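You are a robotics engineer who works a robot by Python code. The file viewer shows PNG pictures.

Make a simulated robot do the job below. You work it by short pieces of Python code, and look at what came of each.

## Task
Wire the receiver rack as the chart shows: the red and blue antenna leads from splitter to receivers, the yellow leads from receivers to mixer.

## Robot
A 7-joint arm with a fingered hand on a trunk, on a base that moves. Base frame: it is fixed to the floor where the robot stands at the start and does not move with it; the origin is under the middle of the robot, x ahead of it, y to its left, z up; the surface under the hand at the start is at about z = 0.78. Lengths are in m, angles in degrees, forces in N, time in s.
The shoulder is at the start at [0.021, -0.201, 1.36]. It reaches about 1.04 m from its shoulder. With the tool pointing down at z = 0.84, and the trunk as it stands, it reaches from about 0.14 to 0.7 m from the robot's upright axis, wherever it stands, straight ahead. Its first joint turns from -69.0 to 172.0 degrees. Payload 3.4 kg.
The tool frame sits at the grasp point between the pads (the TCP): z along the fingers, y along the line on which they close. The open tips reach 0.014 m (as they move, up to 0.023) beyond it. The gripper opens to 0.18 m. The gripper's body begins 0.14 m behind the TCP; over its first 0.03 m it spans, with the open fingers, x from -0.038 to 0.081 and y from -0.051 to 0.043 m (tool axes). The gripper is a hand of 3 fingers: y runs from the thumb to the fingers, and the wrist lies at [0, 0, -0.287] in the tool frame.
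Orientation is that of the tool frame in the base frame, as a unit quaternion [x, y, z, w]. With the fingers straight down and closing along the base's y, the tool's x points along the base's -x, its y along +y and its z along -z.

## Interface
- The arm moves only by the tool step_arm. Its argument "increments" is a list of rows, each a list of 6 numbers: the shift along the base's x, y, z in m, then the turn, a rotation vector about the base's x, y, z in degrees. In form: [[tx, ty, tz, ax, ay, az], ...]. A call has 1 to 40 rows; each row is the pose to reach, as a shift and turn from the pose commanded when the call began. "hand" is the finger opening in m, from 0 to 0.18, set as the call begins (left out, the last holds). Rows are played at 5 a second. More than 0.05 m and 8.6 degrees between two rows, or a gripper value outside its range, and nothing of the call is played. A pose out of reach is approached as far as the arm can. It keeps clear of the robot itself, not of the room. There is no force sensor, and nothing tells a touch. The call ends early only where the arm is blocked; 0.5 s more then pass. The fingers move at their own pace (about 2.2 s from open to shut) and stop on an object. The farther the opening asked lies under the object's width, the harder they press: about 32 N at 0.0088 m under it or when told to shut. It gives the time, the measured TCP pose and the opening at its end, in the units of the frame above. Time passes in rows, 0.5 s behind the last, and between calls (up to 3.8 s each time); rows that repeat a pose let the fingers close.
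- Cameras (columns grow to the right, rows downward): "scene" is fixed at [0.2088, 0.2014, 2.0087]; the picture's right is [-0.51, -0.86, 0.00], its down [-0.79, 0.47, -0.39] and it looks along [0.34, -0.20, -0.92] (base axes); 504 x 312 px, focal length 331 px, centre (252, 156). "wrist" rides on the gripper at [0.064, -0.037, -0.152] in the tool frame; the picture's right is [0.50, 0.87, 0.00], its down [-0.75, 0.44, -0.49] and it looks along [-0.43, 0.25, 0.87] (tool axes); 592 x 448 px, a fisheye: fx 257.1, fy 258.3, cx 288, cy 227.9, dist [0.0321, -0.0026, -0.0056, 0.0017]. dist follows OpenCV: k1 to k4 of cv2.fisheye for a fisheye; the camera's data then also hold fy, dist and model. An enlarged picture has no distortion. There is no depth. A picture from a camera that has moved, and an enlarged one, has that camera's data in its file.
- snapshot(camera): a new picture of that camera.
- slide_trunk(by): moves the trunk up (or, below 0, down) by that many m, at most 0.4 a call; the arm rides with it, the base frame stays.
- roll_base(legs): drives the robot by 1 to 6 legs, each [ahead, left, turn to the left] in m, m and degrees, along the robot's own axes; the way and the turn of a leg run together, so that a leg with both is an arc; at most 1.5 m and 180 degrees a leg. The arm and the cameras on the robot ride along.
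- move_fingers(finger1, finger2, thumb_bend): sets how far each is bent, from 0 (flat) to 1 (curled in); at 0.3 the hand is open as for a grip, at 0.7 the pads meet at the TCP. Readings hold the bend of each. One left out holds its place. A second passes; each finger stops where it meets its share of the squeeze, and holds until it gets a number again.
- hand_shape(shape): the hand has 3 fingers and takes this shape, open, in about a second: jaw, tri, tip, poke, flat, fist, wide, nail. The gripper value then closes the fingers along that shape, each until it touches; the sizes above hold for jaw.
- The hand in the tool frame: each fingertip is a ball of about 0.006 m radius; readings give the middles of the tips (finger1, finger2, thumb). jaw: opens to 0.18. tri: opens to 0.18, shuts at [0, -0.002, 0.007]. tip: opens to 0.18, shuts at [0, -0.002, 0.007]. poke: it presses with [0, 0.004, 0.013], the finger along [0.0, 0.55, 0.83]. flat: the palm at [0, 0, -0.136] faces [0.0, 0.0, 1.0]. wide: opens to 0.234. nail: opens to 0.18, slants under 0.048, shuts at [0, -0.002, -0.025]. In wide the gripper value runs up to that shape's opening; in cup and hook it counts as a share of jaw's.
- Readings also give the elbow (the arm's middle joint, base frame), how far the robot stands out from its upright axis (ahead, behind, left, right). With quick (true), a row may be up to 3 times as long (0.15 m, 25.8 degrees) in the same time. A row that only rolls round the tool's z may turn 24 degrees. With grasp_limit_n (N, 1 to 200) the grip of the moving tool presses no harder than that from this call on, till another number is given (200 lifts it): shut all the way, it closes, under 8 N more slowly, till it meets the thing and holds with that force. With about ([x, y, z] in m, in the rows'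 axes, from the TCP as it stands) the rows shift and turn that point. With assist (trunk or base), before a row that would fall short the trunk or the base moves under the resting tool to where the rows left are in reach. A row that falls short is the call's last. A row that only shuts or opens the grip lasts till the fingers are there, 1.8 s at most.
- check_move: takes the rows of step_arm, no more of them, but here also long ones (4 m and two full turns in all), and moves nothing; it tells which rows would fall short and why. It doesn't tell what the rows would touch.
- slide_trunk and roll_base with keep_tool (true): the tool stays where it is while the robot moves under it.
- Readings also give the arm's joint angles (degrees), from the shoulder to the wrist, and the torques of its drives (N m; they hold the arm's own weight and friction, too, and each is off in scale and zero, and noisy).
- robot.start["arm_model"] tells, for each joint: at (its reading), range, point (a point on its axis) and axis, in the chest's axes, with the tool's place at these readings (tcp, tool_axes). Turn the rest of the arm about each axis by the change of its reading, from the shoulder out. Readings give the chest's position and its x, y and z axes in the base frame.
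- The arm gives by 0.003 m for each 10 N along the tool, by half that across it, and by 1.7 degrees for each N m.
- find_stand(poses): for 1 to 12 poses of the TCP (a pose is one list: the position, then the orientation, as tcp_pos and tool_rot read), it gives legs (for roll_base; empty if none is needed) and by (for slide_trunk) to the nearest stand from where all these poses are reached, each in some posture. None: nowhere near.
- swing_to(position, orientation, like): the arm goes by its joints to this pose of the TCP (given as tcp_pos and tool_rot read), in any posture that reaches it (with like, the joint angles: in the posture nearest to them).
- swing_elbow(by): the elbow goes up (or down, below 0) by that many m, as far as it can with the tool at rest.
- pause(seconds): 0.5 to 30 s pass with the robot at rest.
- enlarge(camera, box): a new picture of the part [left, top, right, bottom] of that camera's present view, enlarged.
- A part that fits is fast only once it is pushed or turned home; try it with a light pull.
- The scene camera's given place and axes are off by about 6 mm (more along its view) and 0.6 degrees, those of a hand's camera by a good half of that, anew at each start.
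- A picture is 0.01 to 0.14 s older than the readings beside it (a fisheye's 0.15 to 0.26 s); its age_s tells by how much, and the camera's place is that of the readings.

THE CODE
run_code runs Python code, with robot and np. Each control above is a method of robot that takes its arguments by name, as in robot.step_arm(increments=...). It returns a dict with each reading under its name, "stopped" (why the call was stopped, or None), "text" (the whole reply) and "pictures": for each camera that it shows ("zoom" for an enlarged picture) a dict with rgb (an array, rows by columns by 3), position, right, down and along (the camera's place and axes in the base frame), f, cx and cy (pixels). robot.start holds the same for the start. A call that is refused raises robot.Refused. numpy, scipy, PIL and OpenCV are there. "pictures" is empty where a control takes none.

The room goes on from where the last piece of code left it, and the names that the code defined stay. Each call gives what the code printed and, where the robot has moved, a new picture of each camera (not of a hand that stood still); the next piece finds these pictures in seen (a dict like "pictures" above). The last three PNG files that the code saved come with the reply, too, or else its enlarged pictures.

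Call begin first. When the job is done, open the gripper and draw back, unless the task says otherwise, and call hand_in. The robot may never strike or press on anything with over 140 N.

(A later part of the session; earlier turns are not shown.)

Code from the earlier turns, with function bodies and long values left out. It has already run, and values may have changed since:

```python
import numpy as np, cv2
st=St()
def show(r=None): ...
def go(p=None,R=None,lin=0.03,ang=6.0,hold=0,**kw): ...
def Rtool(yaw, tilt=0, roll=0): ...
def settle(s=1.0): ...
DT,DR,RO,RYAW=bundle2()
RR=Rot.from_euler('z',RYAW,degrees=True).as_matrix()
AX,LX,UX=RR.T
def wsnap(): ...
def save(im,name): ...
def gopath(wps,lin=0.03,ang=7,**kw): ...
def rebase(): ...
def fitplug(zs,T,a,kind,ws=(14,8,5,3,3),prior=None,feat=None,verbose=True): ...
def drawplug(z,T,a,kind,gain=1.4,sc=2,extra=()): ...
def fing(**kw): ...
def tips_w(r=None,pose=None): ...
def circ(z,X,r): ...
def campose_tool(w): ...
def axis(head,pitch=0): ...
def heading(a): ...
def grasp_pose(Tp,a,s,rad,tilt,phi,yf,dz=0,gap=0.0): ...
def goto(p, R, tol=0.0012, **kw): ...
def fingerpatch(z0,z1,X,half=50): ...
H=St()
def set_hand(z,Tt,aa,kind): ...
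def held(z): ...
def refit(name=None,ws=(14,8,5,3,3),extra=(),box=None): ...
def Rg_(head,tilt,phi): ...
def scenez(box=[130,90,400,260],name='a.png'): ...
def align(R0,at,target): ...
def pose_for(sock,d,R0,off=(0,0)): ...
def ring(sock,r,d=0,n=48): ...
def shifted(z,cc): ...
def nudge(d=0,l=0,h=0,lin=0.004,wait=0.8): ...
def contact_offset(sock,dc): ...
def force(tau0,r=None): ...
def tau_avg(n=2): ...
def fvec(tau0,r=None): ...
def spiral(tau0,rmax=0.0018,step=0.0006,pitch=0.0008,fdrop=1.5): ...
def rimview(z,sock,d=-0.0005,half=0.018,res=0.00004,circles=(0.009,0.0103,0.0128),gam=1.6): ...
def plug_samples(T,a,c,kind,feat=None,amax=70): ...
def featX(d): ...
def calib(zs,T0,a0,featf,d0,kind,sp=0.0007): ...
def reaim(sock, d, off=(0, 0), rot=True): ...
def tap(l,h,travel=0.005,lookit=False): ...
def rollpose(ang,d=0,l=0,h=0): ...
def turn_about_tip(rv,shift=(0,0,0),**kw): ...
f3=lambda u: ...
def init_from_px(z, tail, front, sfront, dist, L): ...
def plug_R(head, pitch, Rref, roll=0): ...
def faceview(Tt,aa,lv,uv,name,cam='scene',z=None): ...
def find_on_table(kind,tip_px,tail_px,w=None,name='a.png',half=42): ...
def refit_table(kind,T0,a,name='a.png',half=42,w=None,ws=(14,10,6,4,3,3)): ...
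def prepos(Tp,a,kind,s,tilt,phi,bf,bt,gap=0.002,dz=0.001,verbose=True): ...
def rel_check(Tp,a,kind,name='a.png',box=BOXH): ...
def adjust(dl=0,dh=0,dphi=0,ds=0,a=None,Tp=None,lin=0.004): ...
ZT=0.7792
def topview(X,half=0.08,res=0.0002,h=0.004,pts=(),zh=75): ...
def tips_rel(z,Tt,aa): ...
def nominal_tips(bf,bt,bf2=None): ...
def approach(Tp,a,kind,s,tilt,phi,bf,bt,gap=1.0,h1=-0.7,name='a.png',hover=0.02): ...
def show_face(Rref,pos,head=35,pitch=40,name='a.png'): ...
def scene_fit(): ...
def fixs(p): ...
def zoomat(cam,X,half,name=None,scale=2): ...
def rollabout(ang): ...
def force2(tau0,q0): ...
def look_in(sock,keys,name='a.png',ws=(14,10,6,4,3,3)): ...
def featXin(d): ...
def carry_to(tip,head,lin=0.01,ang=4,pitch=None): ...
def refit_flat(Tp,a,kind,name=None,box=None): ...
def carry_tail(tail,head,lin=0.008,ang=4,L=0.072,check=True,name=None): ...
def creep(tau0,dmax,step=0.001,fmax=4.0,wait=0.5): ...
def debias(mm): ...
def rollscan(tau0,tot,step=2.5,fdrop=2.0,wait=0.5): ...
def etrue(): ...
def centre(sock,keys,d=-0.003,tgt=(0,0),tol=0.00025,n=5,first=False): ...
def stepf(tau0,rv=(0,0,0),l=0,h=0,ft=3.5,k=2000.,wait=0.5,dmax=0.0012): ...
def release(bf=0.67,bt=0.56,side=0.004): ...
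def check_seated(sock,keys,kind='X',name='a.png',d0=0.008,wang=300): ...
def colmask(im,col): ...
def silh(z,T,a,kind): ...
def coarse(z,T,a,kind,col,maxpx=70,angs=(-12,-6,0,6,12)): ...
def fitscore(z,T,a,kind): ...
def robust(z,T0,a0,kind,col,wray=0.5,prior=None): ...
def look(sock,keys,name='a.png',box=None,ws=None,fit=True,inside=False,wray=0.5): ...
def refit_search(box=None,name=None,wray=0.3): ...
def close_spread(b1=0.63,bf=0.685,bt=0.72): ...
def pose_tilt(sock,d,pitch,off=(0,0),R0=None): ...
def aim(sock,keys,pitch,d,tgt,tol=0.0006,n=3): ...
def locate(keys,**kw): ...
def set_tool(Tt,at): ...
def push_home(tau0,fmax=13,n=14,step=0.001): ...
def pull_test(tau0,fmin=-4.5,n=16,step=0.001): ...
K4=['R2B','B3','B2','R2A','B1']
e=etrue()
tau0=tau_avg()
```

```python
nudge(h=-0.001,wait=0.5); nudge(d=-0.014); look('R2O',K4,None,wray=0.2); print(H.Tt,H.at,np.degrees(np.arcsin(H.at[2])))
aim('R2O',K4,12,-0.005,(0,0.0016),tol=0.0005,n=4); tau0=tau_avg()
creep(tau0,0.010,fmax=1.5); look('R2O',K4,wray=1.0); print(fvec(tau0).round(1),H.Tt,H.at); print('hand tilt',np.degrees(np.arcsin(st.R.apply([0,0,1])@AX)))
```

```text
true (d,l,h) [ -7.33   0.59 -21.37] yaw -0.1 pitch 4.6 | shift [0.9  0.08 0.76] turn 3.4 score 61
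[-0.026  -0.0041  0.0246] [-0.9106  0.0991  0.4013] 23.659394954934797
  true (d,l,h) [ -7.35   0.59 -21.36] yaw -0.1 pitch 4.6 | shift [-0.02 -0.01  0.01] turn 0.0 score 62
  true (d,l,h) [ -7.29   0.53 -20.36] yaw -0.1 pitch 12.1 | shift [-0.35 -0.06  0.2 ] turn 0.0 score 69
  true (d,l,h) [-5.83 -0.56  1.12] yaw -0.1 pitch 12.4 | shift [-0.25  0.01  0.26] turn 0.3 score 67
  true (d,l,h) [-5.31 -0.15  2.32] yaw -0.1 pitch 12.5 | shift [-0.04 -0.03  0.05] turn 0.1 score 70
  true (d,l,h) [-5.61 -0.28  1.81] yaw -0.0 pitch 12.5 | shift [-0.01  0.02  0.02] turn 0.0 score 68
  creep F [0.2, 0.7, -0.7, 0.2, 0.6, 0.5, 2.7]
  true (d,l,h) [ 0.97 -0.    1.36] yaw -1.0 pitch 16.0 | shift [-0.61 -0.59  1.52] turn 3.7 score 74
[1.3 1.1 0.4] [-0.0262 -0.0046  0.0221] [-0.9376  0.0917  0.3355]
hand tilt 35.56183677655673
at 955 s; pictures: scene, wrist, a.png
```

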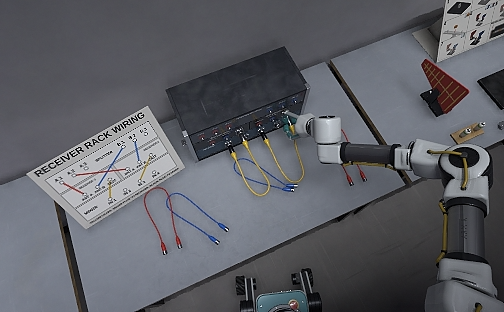

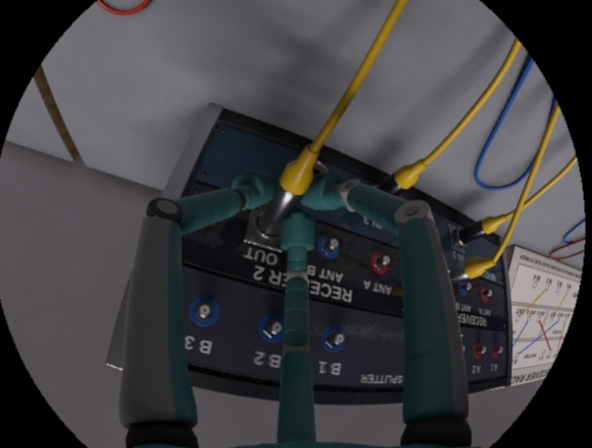

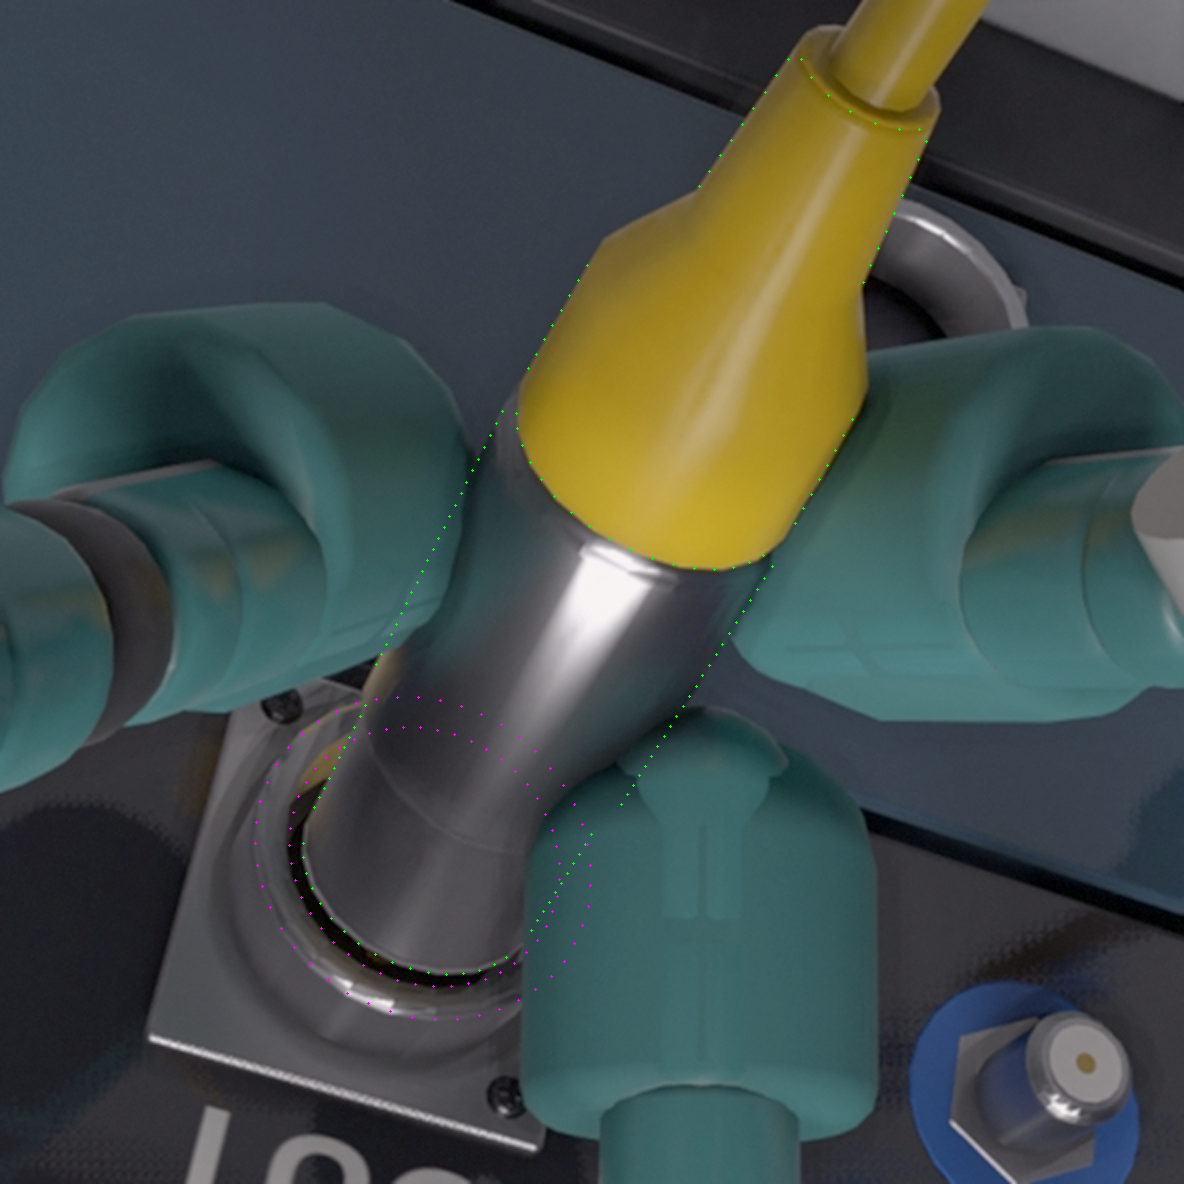

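```python
tot=0
for j in range(3):
    for i in range(2):
        dd,f=stepf(tau0,rv=LX*2.3,ft=2.8,h=-0.0001); tot+=dd; print('level',round(tot*1000,1),round(f,1),fvec(tau0).round(1))
    look('R2O',K4,wray=1.0); print('eff',np.degrees(np.arcsin(H.at[2])))
    if etrue()[0]>0.003: break
```

```text
level 0.0 3.5 [ 4.5  0.9 -1.6]
level -0.3 1.8 [ 3.6  0.2 -2.1]
  true (d,l,h) [0.85 0.11 1.21] yaw -0.1 pitch 10.3 | shift [-0.05  0.47 -0.39] turn 1.5 score 72
eff 20.827997417271742
level 0.2 3.3 [ 5.2  0.3 -2.3]
level -0.1 4.3 [ 5.5  1.  -2.2]
  true (d,l,h) [0.75 0.05 1.01] yaw -0.9 pitch 6.6 | shift [-0.31 -0.65  0.39] turn 1.5 score 66
eff 19.651522678870762
level -0.8 1.0 [ 1.7  0.2 -1.2]
level 0.1 2.8 [ 4.4 -0.6 -2.1]
  true (d,l,h) [0.58 0.37 0.28] yaw 0.0 pitch 0.5 | shift [-0.03  0.62 -0.54] turn 1.9 score 64
eff 21.351489674901764
at 962 s; pictures: scene, wrist, a.png
```

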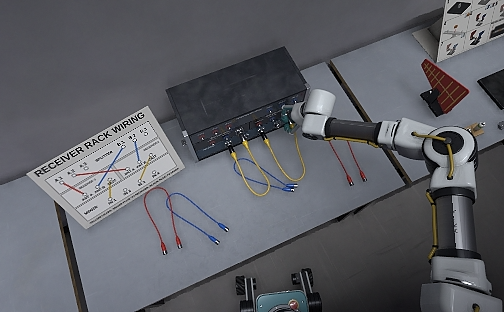

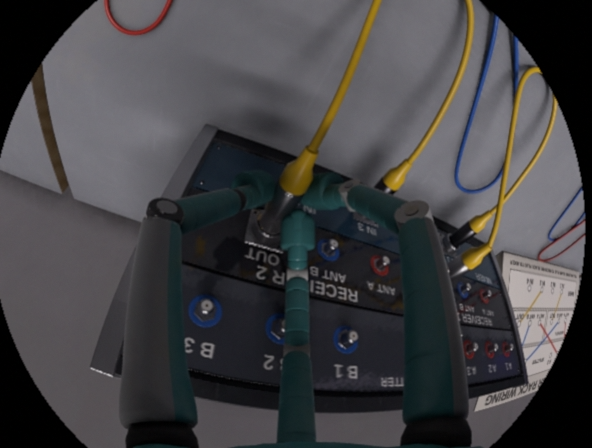

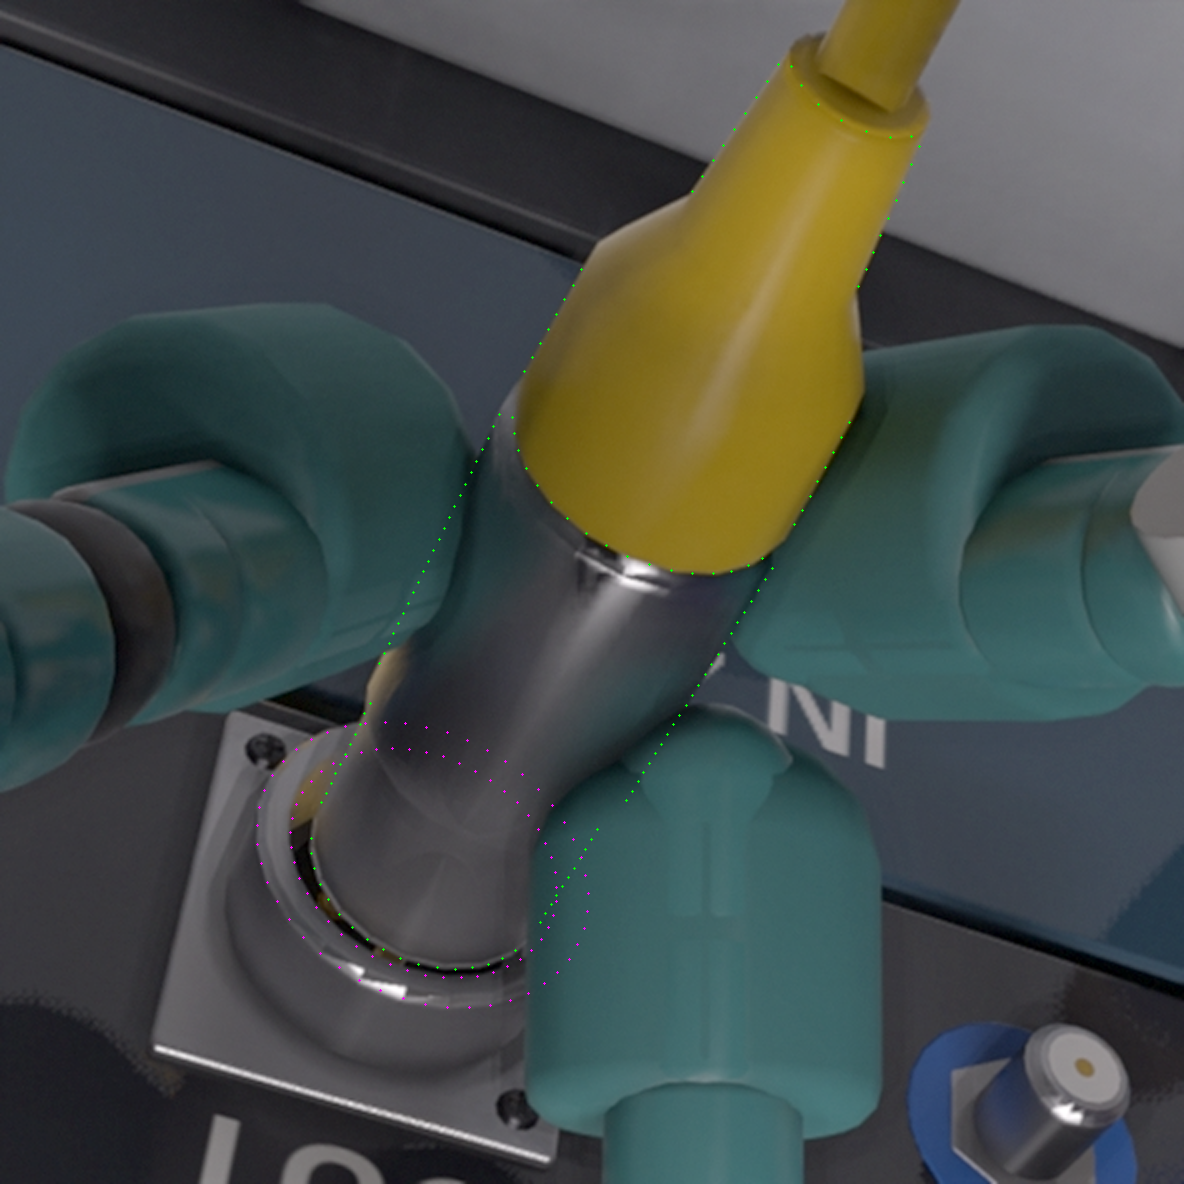

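```python
tot=0; done=False
for rv,l,h in [(0,0,0),(0,-0.0004,0),(0,-0.0004,0),(3,0,0),(3,0,0),(-4,0,0),(-4,0,0),(-4,0,0)]:
    dd,f=stepf(tau0,rv=AX*rv,l=l,h=h,ft=5.5); tot+=dd; print(rv,l,round(tot*1000,1),round(f,1),fvec(tau0).round(1))
    if tot>0.002 and f<2.0: done=True; break
look('R2O',K4,wray=1.0,inside=done); print('eff',np.degrees(np.arcsin(H.at[2])))
```

```text
0 0 1.2 4.4 [ 6.  -0.2 -2.4]
0 -0.0004 1.7 5.2 [ 6.6 -0.1 -2.1]
0 -0.0004 1.9 5.6 [ 8.1 -0.8 -3.2]
3 0 1.8 5.9 [ 7.2 -0.8 -1.6]
3 0 1.6 4.8 [ 5.8 -1.  -1.2]
-4 0 2.0 5.8 [ 7.  -0.8 -1.2]
-4 0 1.8 4.9 [ 6.7 -1.1 -2. ]
-4 0 2.1 6.2 [ 8.6 -1.2 -3. ]
  true (d,l,h) [0.57 0.18 0.24] yaw -0.1 pitch 0.6 | shift [-0.9   0.01 -0.49] turn 0.2 score 63
eff 21.184513173983472
at 972 s; pictures: scene, wrist, a.png
```

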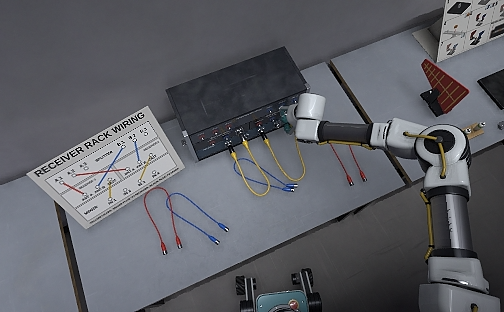

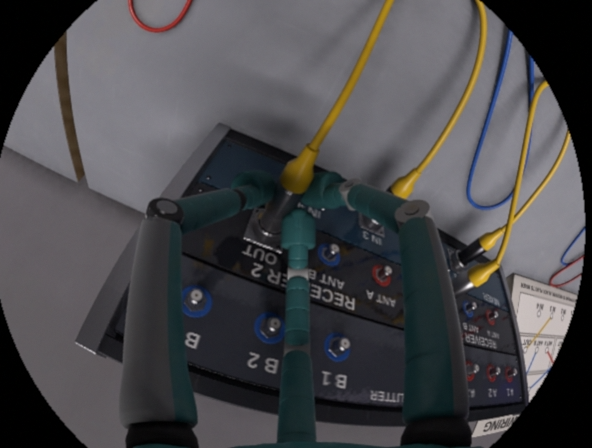

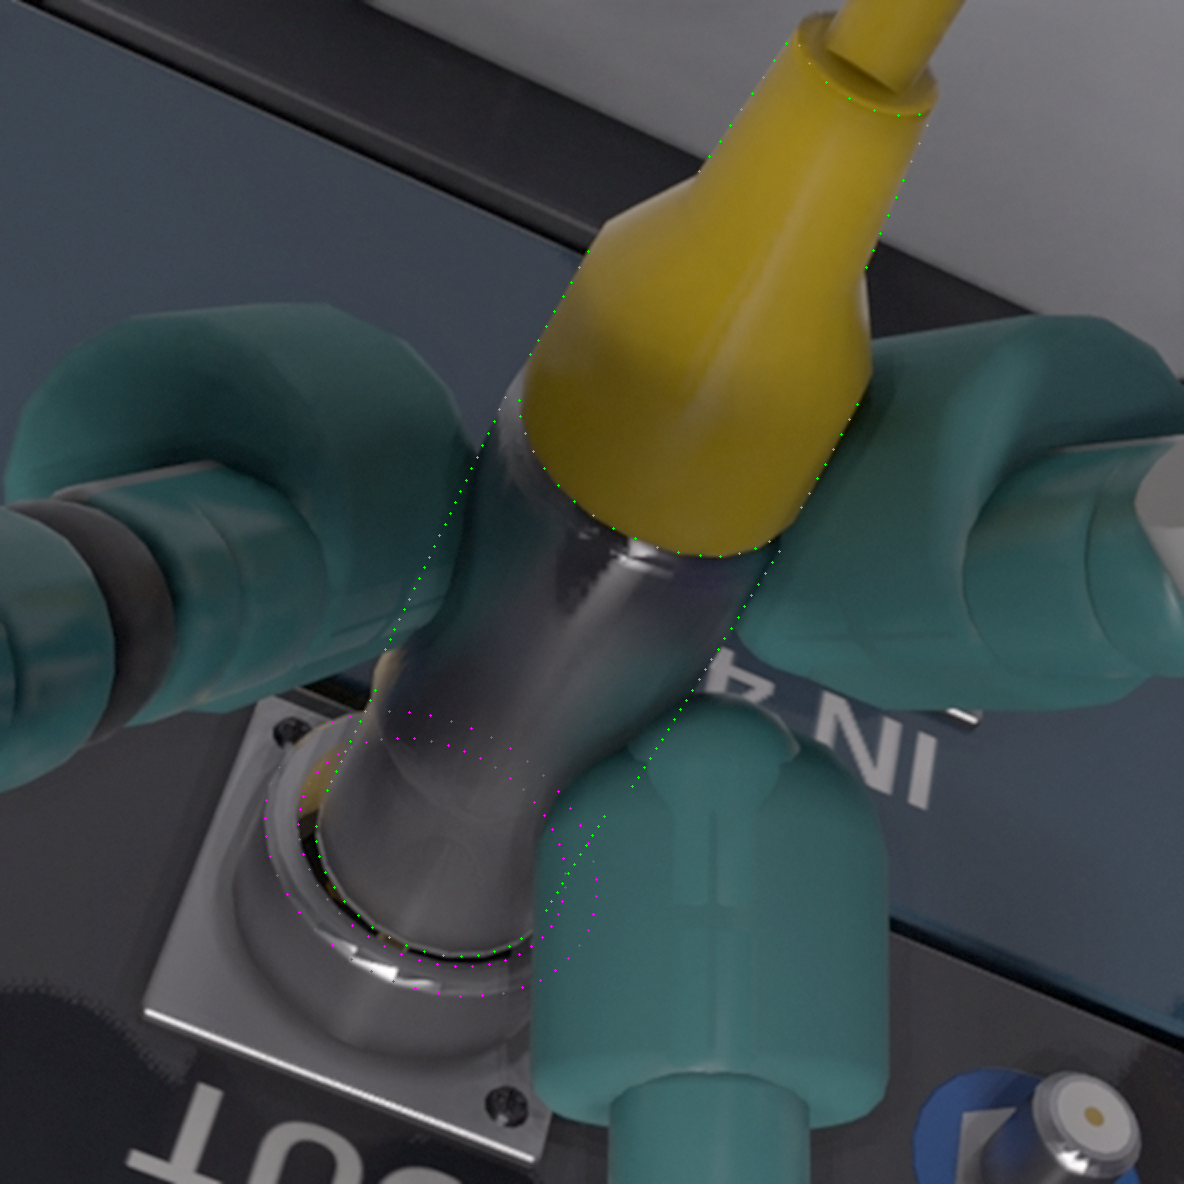

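```python
nudge(d=-0.01); go(st.p-AX*0.04,lin=0.012); settle(0.5); refit_search()
Rref=plug_R(RYAW,0,st.R); print('hand lean',np.degrees(np.arcsin(Rref.apply([0,0,1])@LX)))
zs,Tt,aa=show_face(Rref,np.array([0.59,-0.21,0.91]),head=5,pitch=40,name='a.png'); show()
```

```text
score 70 in tool: tip [-25.5  -3.8  23.2] axis [-0.924  0.116  0.365] moved [-1.   0.6  0.7] turned 0.6
hand lean -1.9738420405755885
fit tip [ 0.6229 -0.2126  0.9205] head 5.0 pitch 39.9 n 81 med 0.25 sd [0.34 0.06 0.07 0.03 0.1 ]
  in tool: tip [-25.5  -3.7  23.7] axis [-0.923  0.118  0.368] moved [0.  0.1 0.5] turned 0.2
t 978.9 pos [ 0.591  -0.2083  0.9092] dp [ 1.   1.7 -0.8] drot [ 0.28 -0.09  0.02] gap 0.0129 stop None 
  q [51.6, 48.3, -95.9, 95.6, -28.4, -26.3, 16.0] tau [16.28, 3.28, 6.62, 4.84, -0.48, -0.15, 0.08]
at 979 s; pictures: scene, wrist, a.png
```

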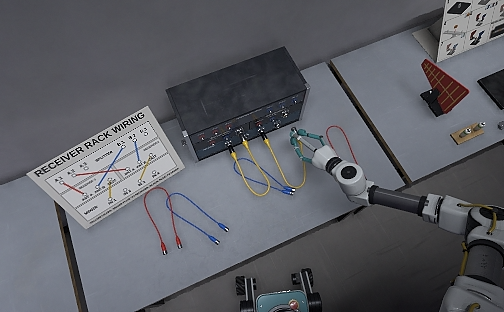

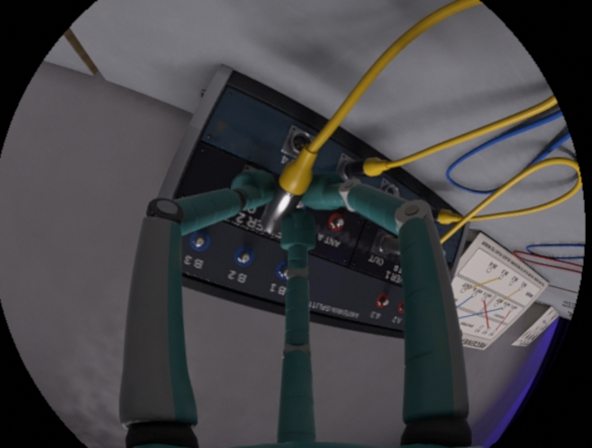

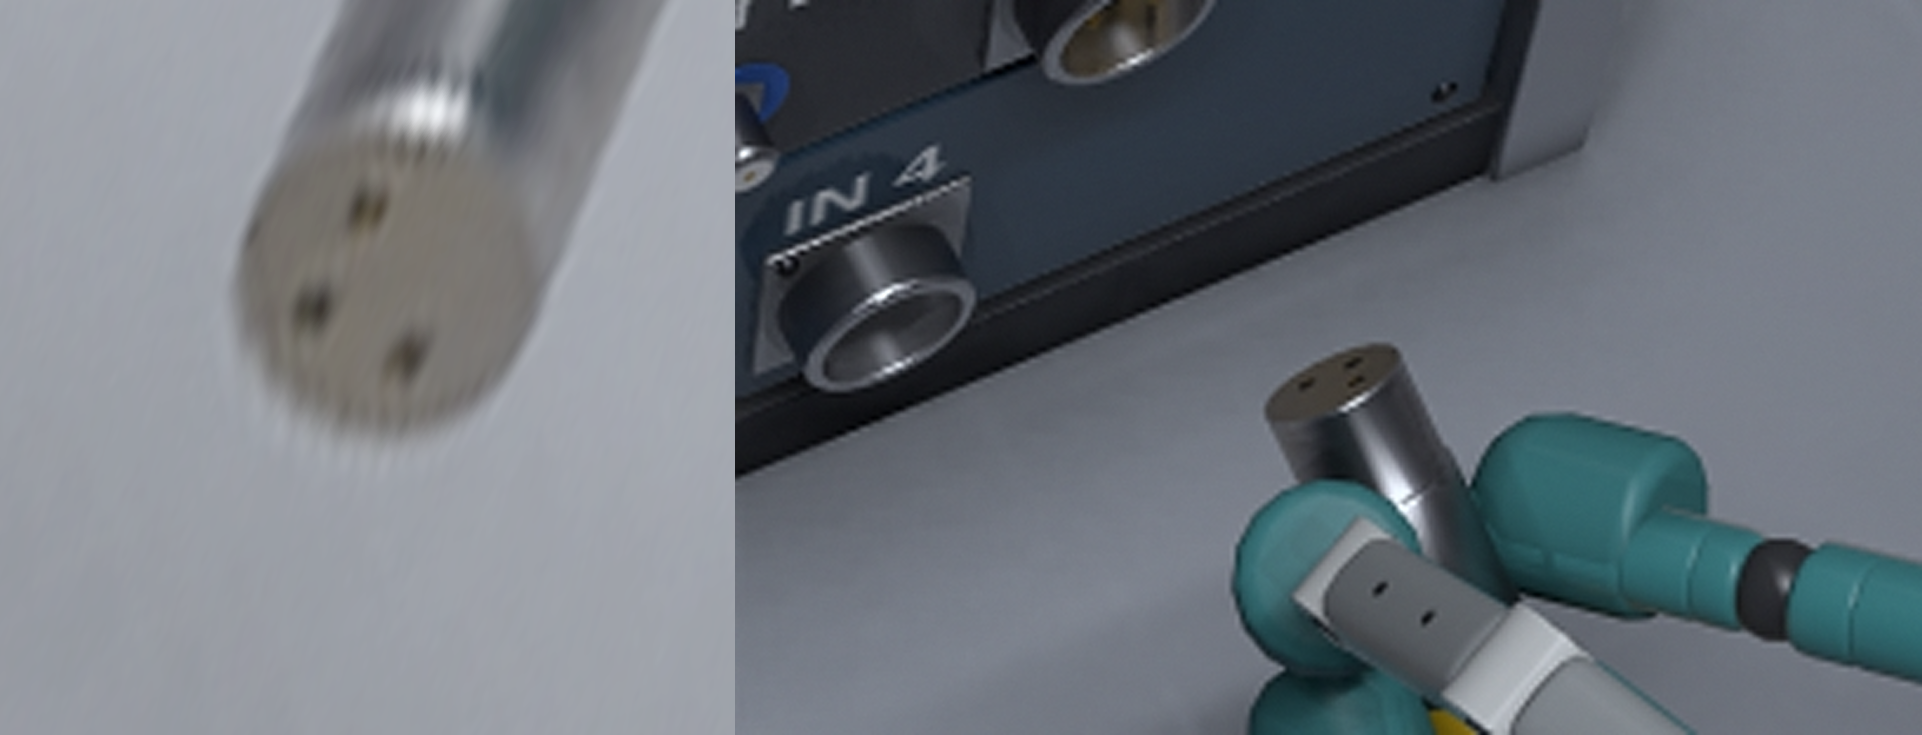

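```python
R0=plug_R(RYAW,0,Rref,roll=-16)
p,R=pose_tilt('R2O',-0.04,10,R0=R0); r=gopath([(p,R)],lin=0.012,ang=5); settle(0.6); rebase(); show()
p,R=pose_tilt('R2O',-0.012,10,(0,0.0015)); go(p,R,lin=0.008); settle(0.8)
aim('R2O',K4,10,-0.005,(0,0.0016),tol=0.0005,n=4); tau0=tau_avg()
creep(tau0,0.010,fmax=2); look('R2O',K4,wray=1.0); print(fvec(tau0).round(1),H.Tt,H.at); print('hand tilt',np.degrees(np.arcsin(st.R.apply([0,0,1])@AX)))
```

```text
t 981.7 pos [ 0.6217 -0.2119  0.891 ] dp [ 0.0407  0.5857 -0.7104] drot [-0.02 -0.08  0.08] gap 0.0129 stop None 
  q [76.5, 25.9, -113.8, 94.6, 32.9, -66.3, -9.0] tau [21.19, -1.0, 7.21, 1.01, -1.13, -0.15, 0.05]
  true (d,l,h) [-9.23  1.65  2.72] yaw 0.1 pitch 11.1 | shift [-0.23  0.05  1.04] turn 1.2 score 67
  true (d,l,h) [-8.65  0.68  2.84] yaw 0.2 pitch 10.0 | shift [-0.02  0.1   0.03] turn 0.1 score 62
  true (d,l,h) [-5.56  0.31  1.01] yaw 0.2 pitch 9.9 | shift [-0.14  0.04  0.07] turn 0.1 score 61
  true (d,l,h) [-5.1   0.26  1.67] yaw 0.2 pitch 9.9 | shift [ 0.03 -0.02  0.  ] turn 0.0 score 63
  creep F [0.0, 0.1, -0.0, -0.2, -0.2, 1.6, 2.4]
  true (d,l,h) [ 0.2  -0.29  2.08] yaw -0.1 pitch 10.4 | shift [-0.56 -0.05  0.19] turn 0.5 score 66
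[ 2.8 -0.5 -0.1] [-0.0254 -0.0041  0.0222] [-0.9331  0.1066  0.3435]
hand tilt 29.90948731001285
at 998 s; pictures: scene, wrist, a.png
```

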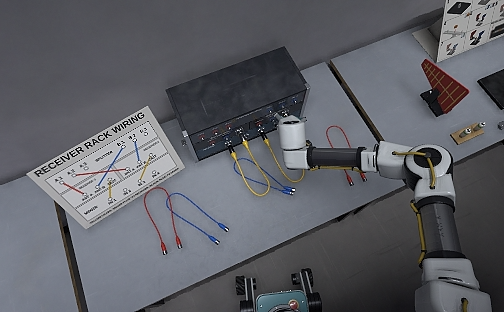

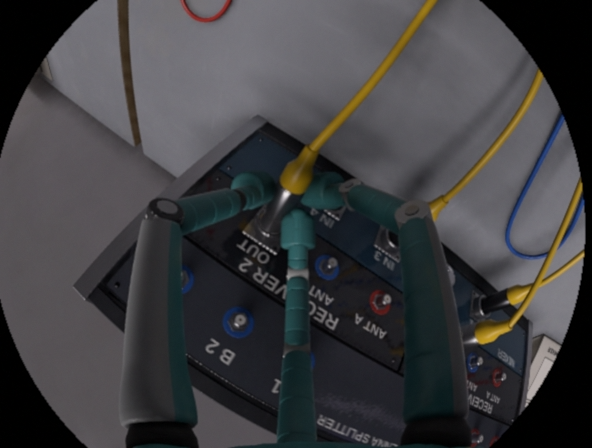

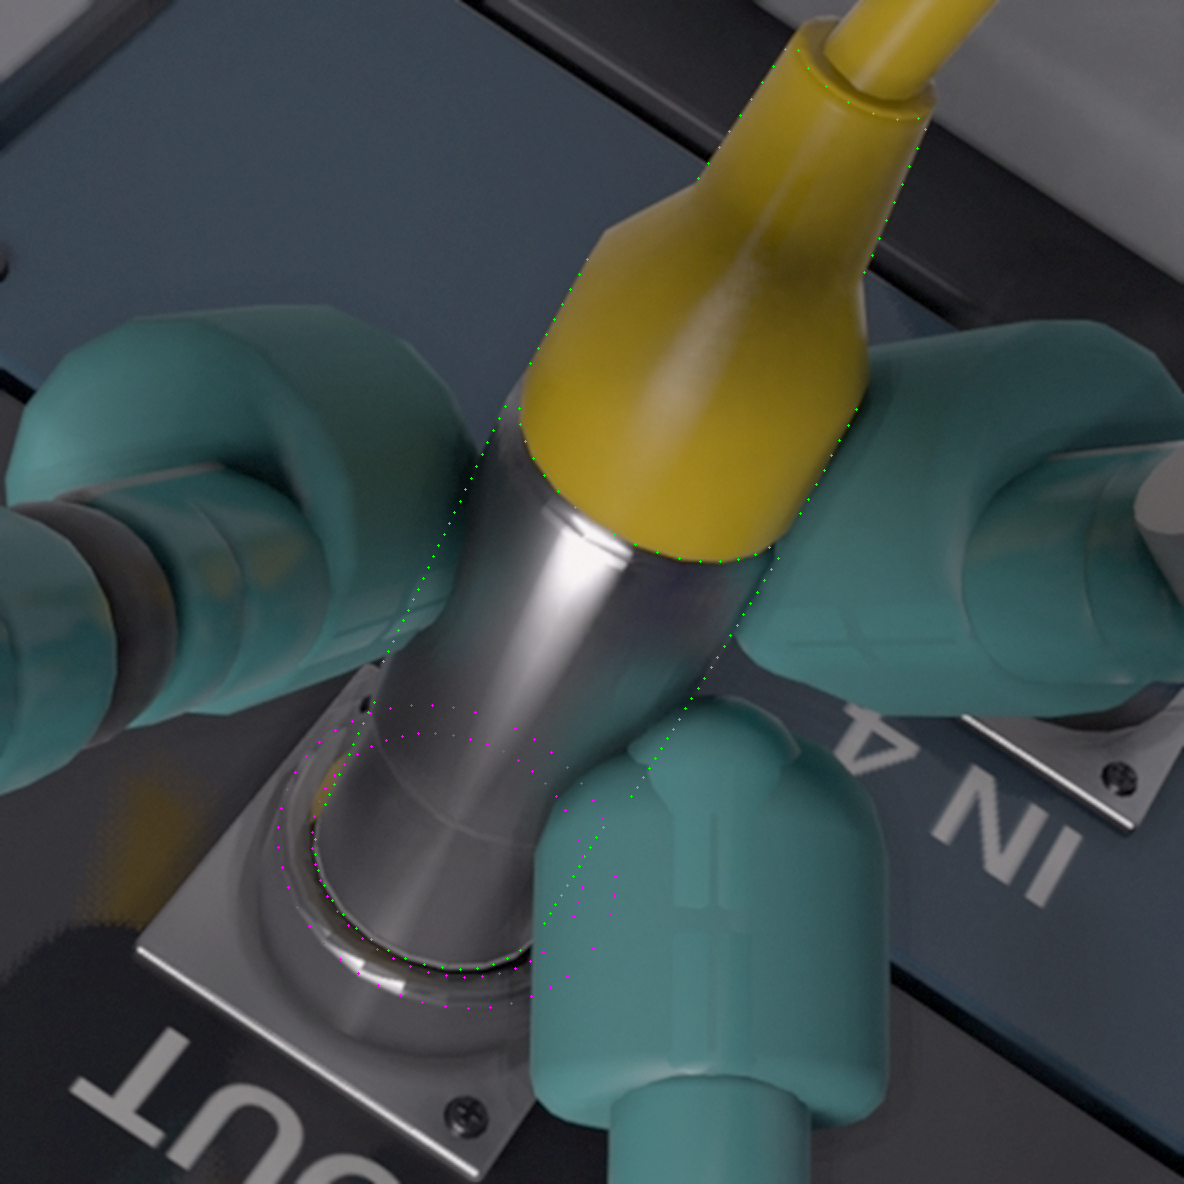

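```python
nudge(d=-0.0012,wait=0.5); nudge(h=-0.001,l=0.0002,wait=0.5); nudge(h=-0.0008,wait=0.5); print(force(tau0)); look('R2O',K4,None,wray=1.0)
creep(tau0,0.005,fmax=2.5); look('R2O',K4,None,wray=1.0)
tot=0
for j in range(2):
    for i in range(2):
        dd,f=stepf(tau0,rv=LX*2.3,ft=4,h=-0.0002); tot+=dd; print('level',round(tot*1000,1),round(f,1),fvec(tau0).round(1))
    look('R2O',K4,wray=1.0); print('eff',np.degrees(np.arcsin(H.at[2])))
    if etrue()[0]>0.003: break
```

```text
0.07720015763333057
  true (d,l,h) [-0.49 -0.05  0.92] yaw 0.2 pitch 10.0 | shift [ 0.35  0.08 -0.07] turn 0.5 score 69
  creep F [0.7, 1.0, 3.1]
  true (d,l,h) [ 0.47 -0.1   0.45] yaw 0.8 pitch 10.5 | shift [-0.45  0.12  0.12] turn 0.9 score 69
level 0.5 3.5 [ 3.4  0.7 -0.4]
level 0.7 1.8 [ 3.2 -1.2 -1.2]
  true (d,l,h) [ 1.55 -1.85 -1.03] yaw -0.8 pitch 19.1 | shift [-2.49 -2.55 -0.86] turn 13.4 score 49
eff 7.365229903066408
level 1.8 2.1 [ 4.2 -2.  -1.9]
level 2.8 3.8 [ 6.2 -2.7 -2.3]
  true (d,l,h) [-0.13  0.04  0.9 ] yaw 4.6 pitch 17.1 | shift [-1.47  1.94  2.57] turn 6.0 score 58
eff 3.195308004607684
at 1009 s; pictures: scene, wrist, a.png
```

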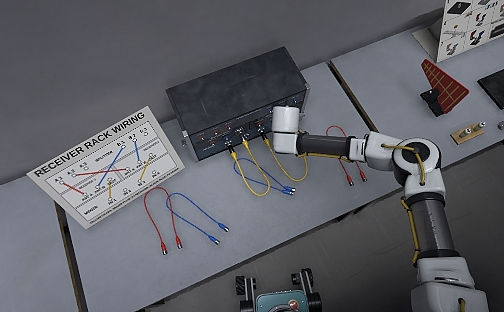

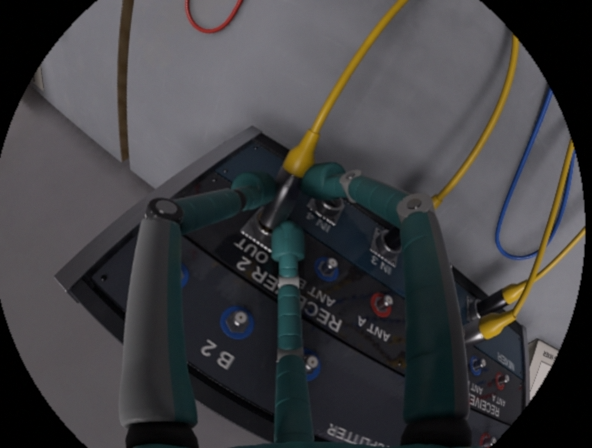

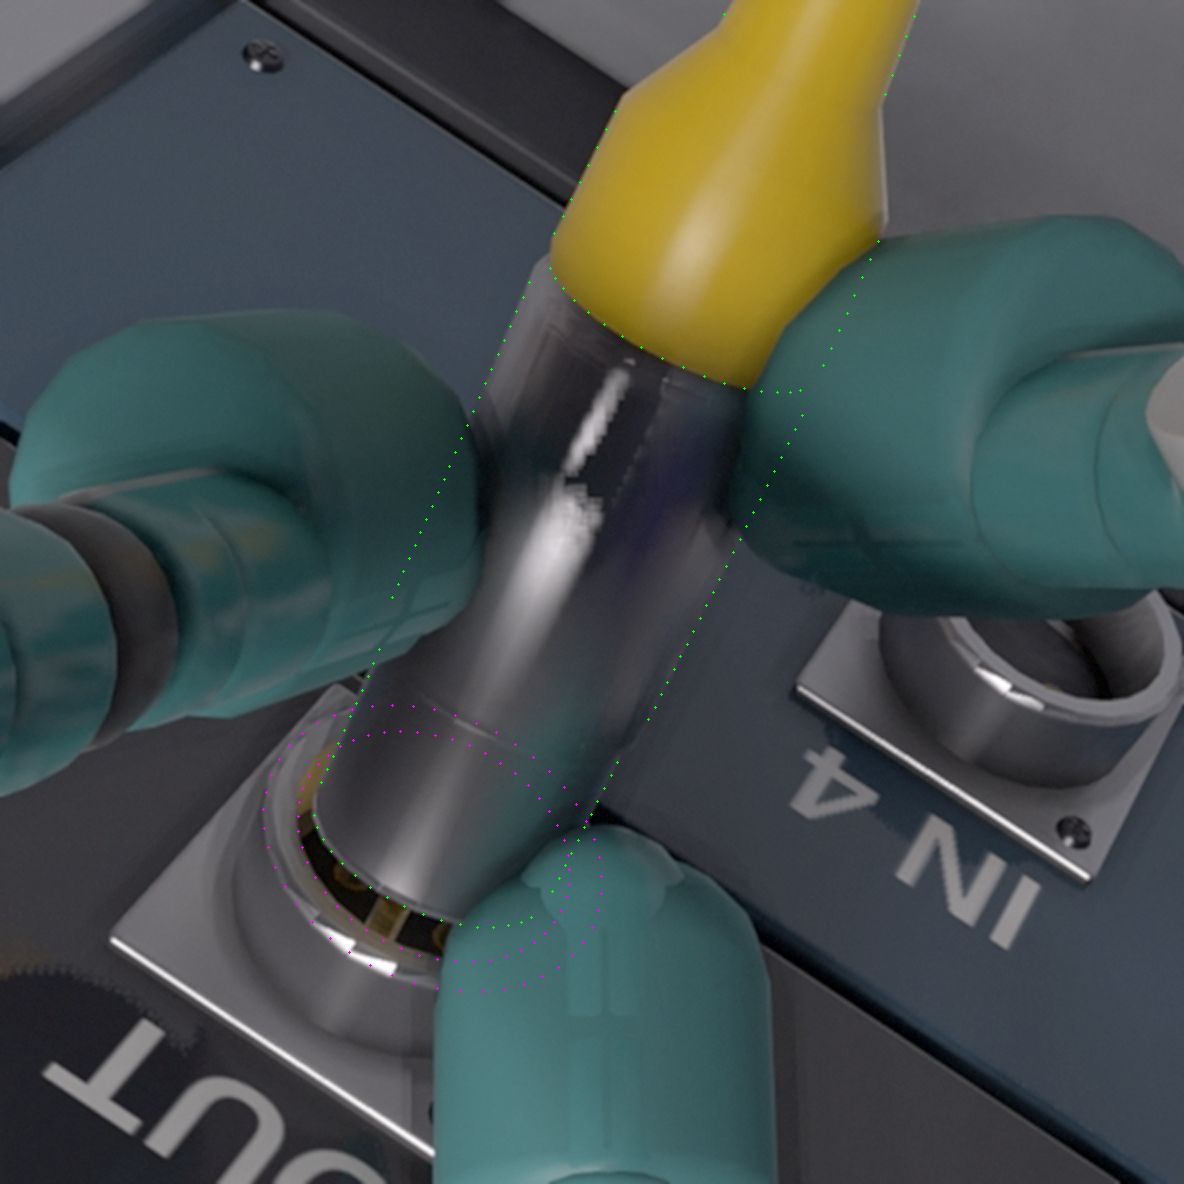

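```python
print(st.r['bend'],st.r['finger_gap'],(np.array(st.r['fingertips'])*1000).round(1).tolist()); print(H.Tt,H.at)
z=H.z; Tt,aa=held(z); print(tips_rel(z,Tt,aa).round(1)); show()
print(st.r['text'])
```

```text
[0.65, 0.65, 0.67] 0.0131 [[17.4, 1.8, 8.0], [-17.5, 6.2, 7.8], [0.5, -18.9, 10.2]]
[-0.0223 -0.0055  0.019 ] [-0.9926  0.1081  0.0557]
[[39.3 13.8  4.7]
 [ 4.2 15.   6.5]
 [24.6 -7.9 10.6]]
t 1009.1 pos [ 0.6645 -0.219   0.8956] dp [-1.1579  0.0165 -0.0755] drot [0.29 0.07 0.09] gap 0.0131 stop None 
  q [80.6, 16.7, -112.4, 78.8, 54.2, -65.0, -25.8] tau [25.52, -0.17, 7.34, -2.81, -2.07, 0.14, 0.1]
clock: 1009.1
tcp_pos: [0.6645, -0.219, 0.8956]
tool_rot: [0.087, 0.967, -0.154, 0.182]
finger_gap: 0.0131
shape: fingers
bend: [0.65, 0.65, 0.67]
fingertips: [[0.0174, 0.0018, 0.008], [-0.0175, 0.0062, 0.0078], [0.0005, -0.0189, 0.0102]]
joint angles: [80.6, 16.7, -112.4, 78.8, 54.2, -65.0, -25.8]
joint torques: [25.52, -0.17, 7.34, -2.81, -2.07, 0.14, 0.1]
elbow: [0.2584, -0.2654, 1.2794]
trunk travel left (down, up): [-0.464, 0.078]
robot x, y, heading: [0.0217, 0.1573, -24.8]
stands out: [0.773, 0.281, 0.262, 0.369]
chest position: [0.0255, 0.1499, 1.356]
chest axes: [[0.9073, -0.4205, -0.0063], [0.4205, 0.9073, 0.0026], [0.0046, -0.005, 1.0]]
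at 1009 s; pictures: none, as the robot has not moved
```

```python
tip=st.p+st.R.apply(H.Tt)
R1=plug_R(-12,2,st.R,roll=14)
w1=(st.p-AX*0.012,st.R)
p2=np.array([0.635,-0.235,0.86])-R1.apply(H.Tt); p3=np.array([0.615,-0.245,0.7935])-R1.apply(H.Tt)
print(p3+R1.apply(np.array(st.r['fingertips'])))
r=gopath([w1,(p2,R1),(p3,R1)],lin=0.015,ang=6); settle(0.5); show(); print(st.r['bend'],st.r['fingertips'])
z,Tt,aa=refit_search(name='a.png'); print(Tt,np.degrees(aa[2]))
```

```text
[[ 0.5789 -0.2248  0.7999]
 [ 0.6133 -0.2313  0.8033]
 [ 0.5886 -0.2498  0.801 ]]
t 1012.2 pos [ 0.5949 -0.2315  0.8092] dp [ 0.6412 -0.479  -0.5359] drot [ 0.08 -0.01 -0.06] gap 0.0125 stop None 
  q [73.8, 18.4, -106.1, 68.4, 74.3, -64.3, -39.2] tau [23.79, -0.63, 6.06, 0.09, -0.89, -0.11, 0.03]
[0.65, 0.65, 0.67] [[0.0167, 0.0024, 0.0089], [-0.0172, 0.0046, 0.0078], [0.0005, -0.0189, 0.0102]]
  score 66 in tool: tip [-21.6  -6.   21.3] axis [-0.982  0.111  0.153] moved [ 0.7 -0.6  2.3] turned 5.6
[ 0.6157 -0.2451  0.7906] -3.605135771907197
at 1012 s; pictures: scene, wrist, a.png
```

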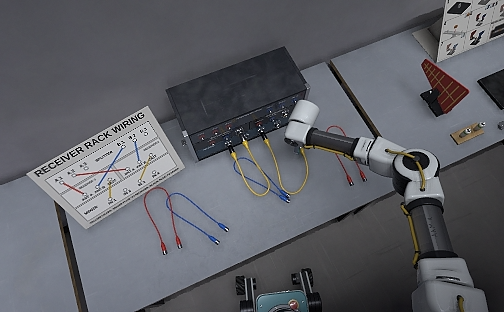

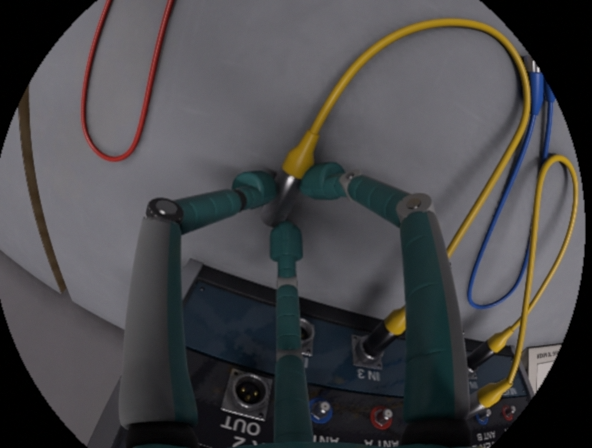

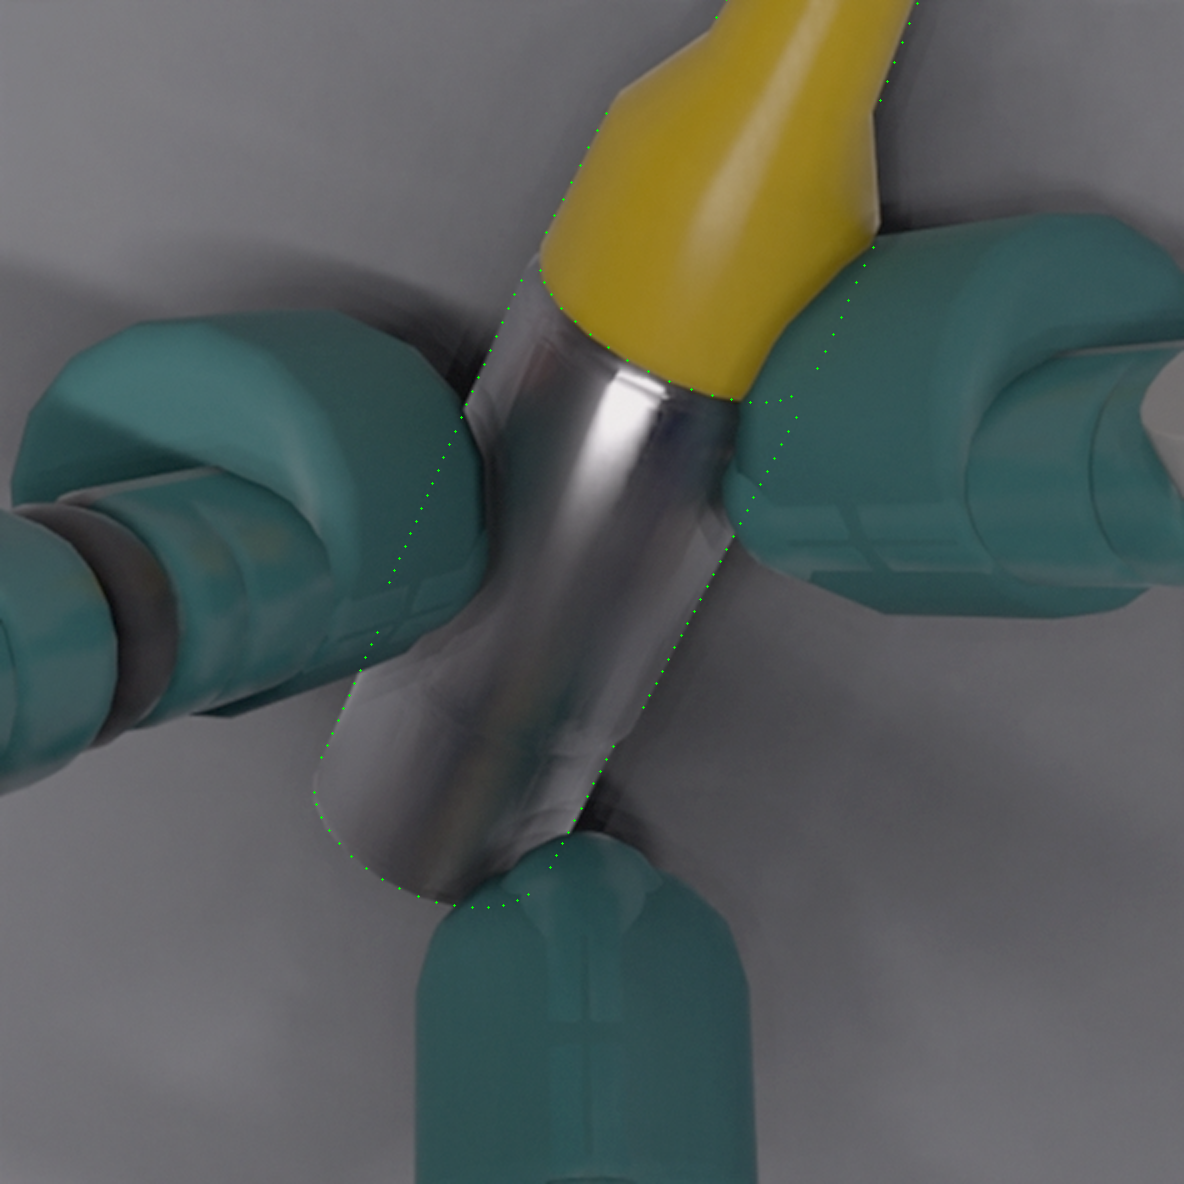

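```python
go(st.p+[0,0,-0.003],lin=0.003); settle(0.5)
fing(finger1=0.63,finger2=0.63,thumb_bend=0.57); settle(0.5)
go(st.p+[0,0,0.02],lin=0.01); go(np.array([0.585,-0.24,0.85]),Rtool(-12,20)); settle(0.8); rebase(); show()
save(topview([0.58,-0.24,ZT],half=0.1,res=0.00025,zh=100),'a.png'); scenez([190,100,420,240],'b.png')
```

```text
bend [0.63, 0.63, 0.56] gap 0.0375 tips [[20.3, 10.7, 7.5], [-19.2, 10.8, 8.2], [0.4, -38.8, 6.8]]
t 1018.0 pos [ 0.585  -0.2396  0.8506] dp [-0.5158  0.8342 -0.3569] drot [0.06 0.02 0.02] gap 0.0369 stop None 
  q [75.5, 33.7, -108.0, 91.4, 56.4, -53.2, -29.8] tau [21.19, 0.39, 7.18, 1.51, -0.99, 0.08, 0.05]
at 1018 s; pictures: scene, wrist, a.png, b.png
```

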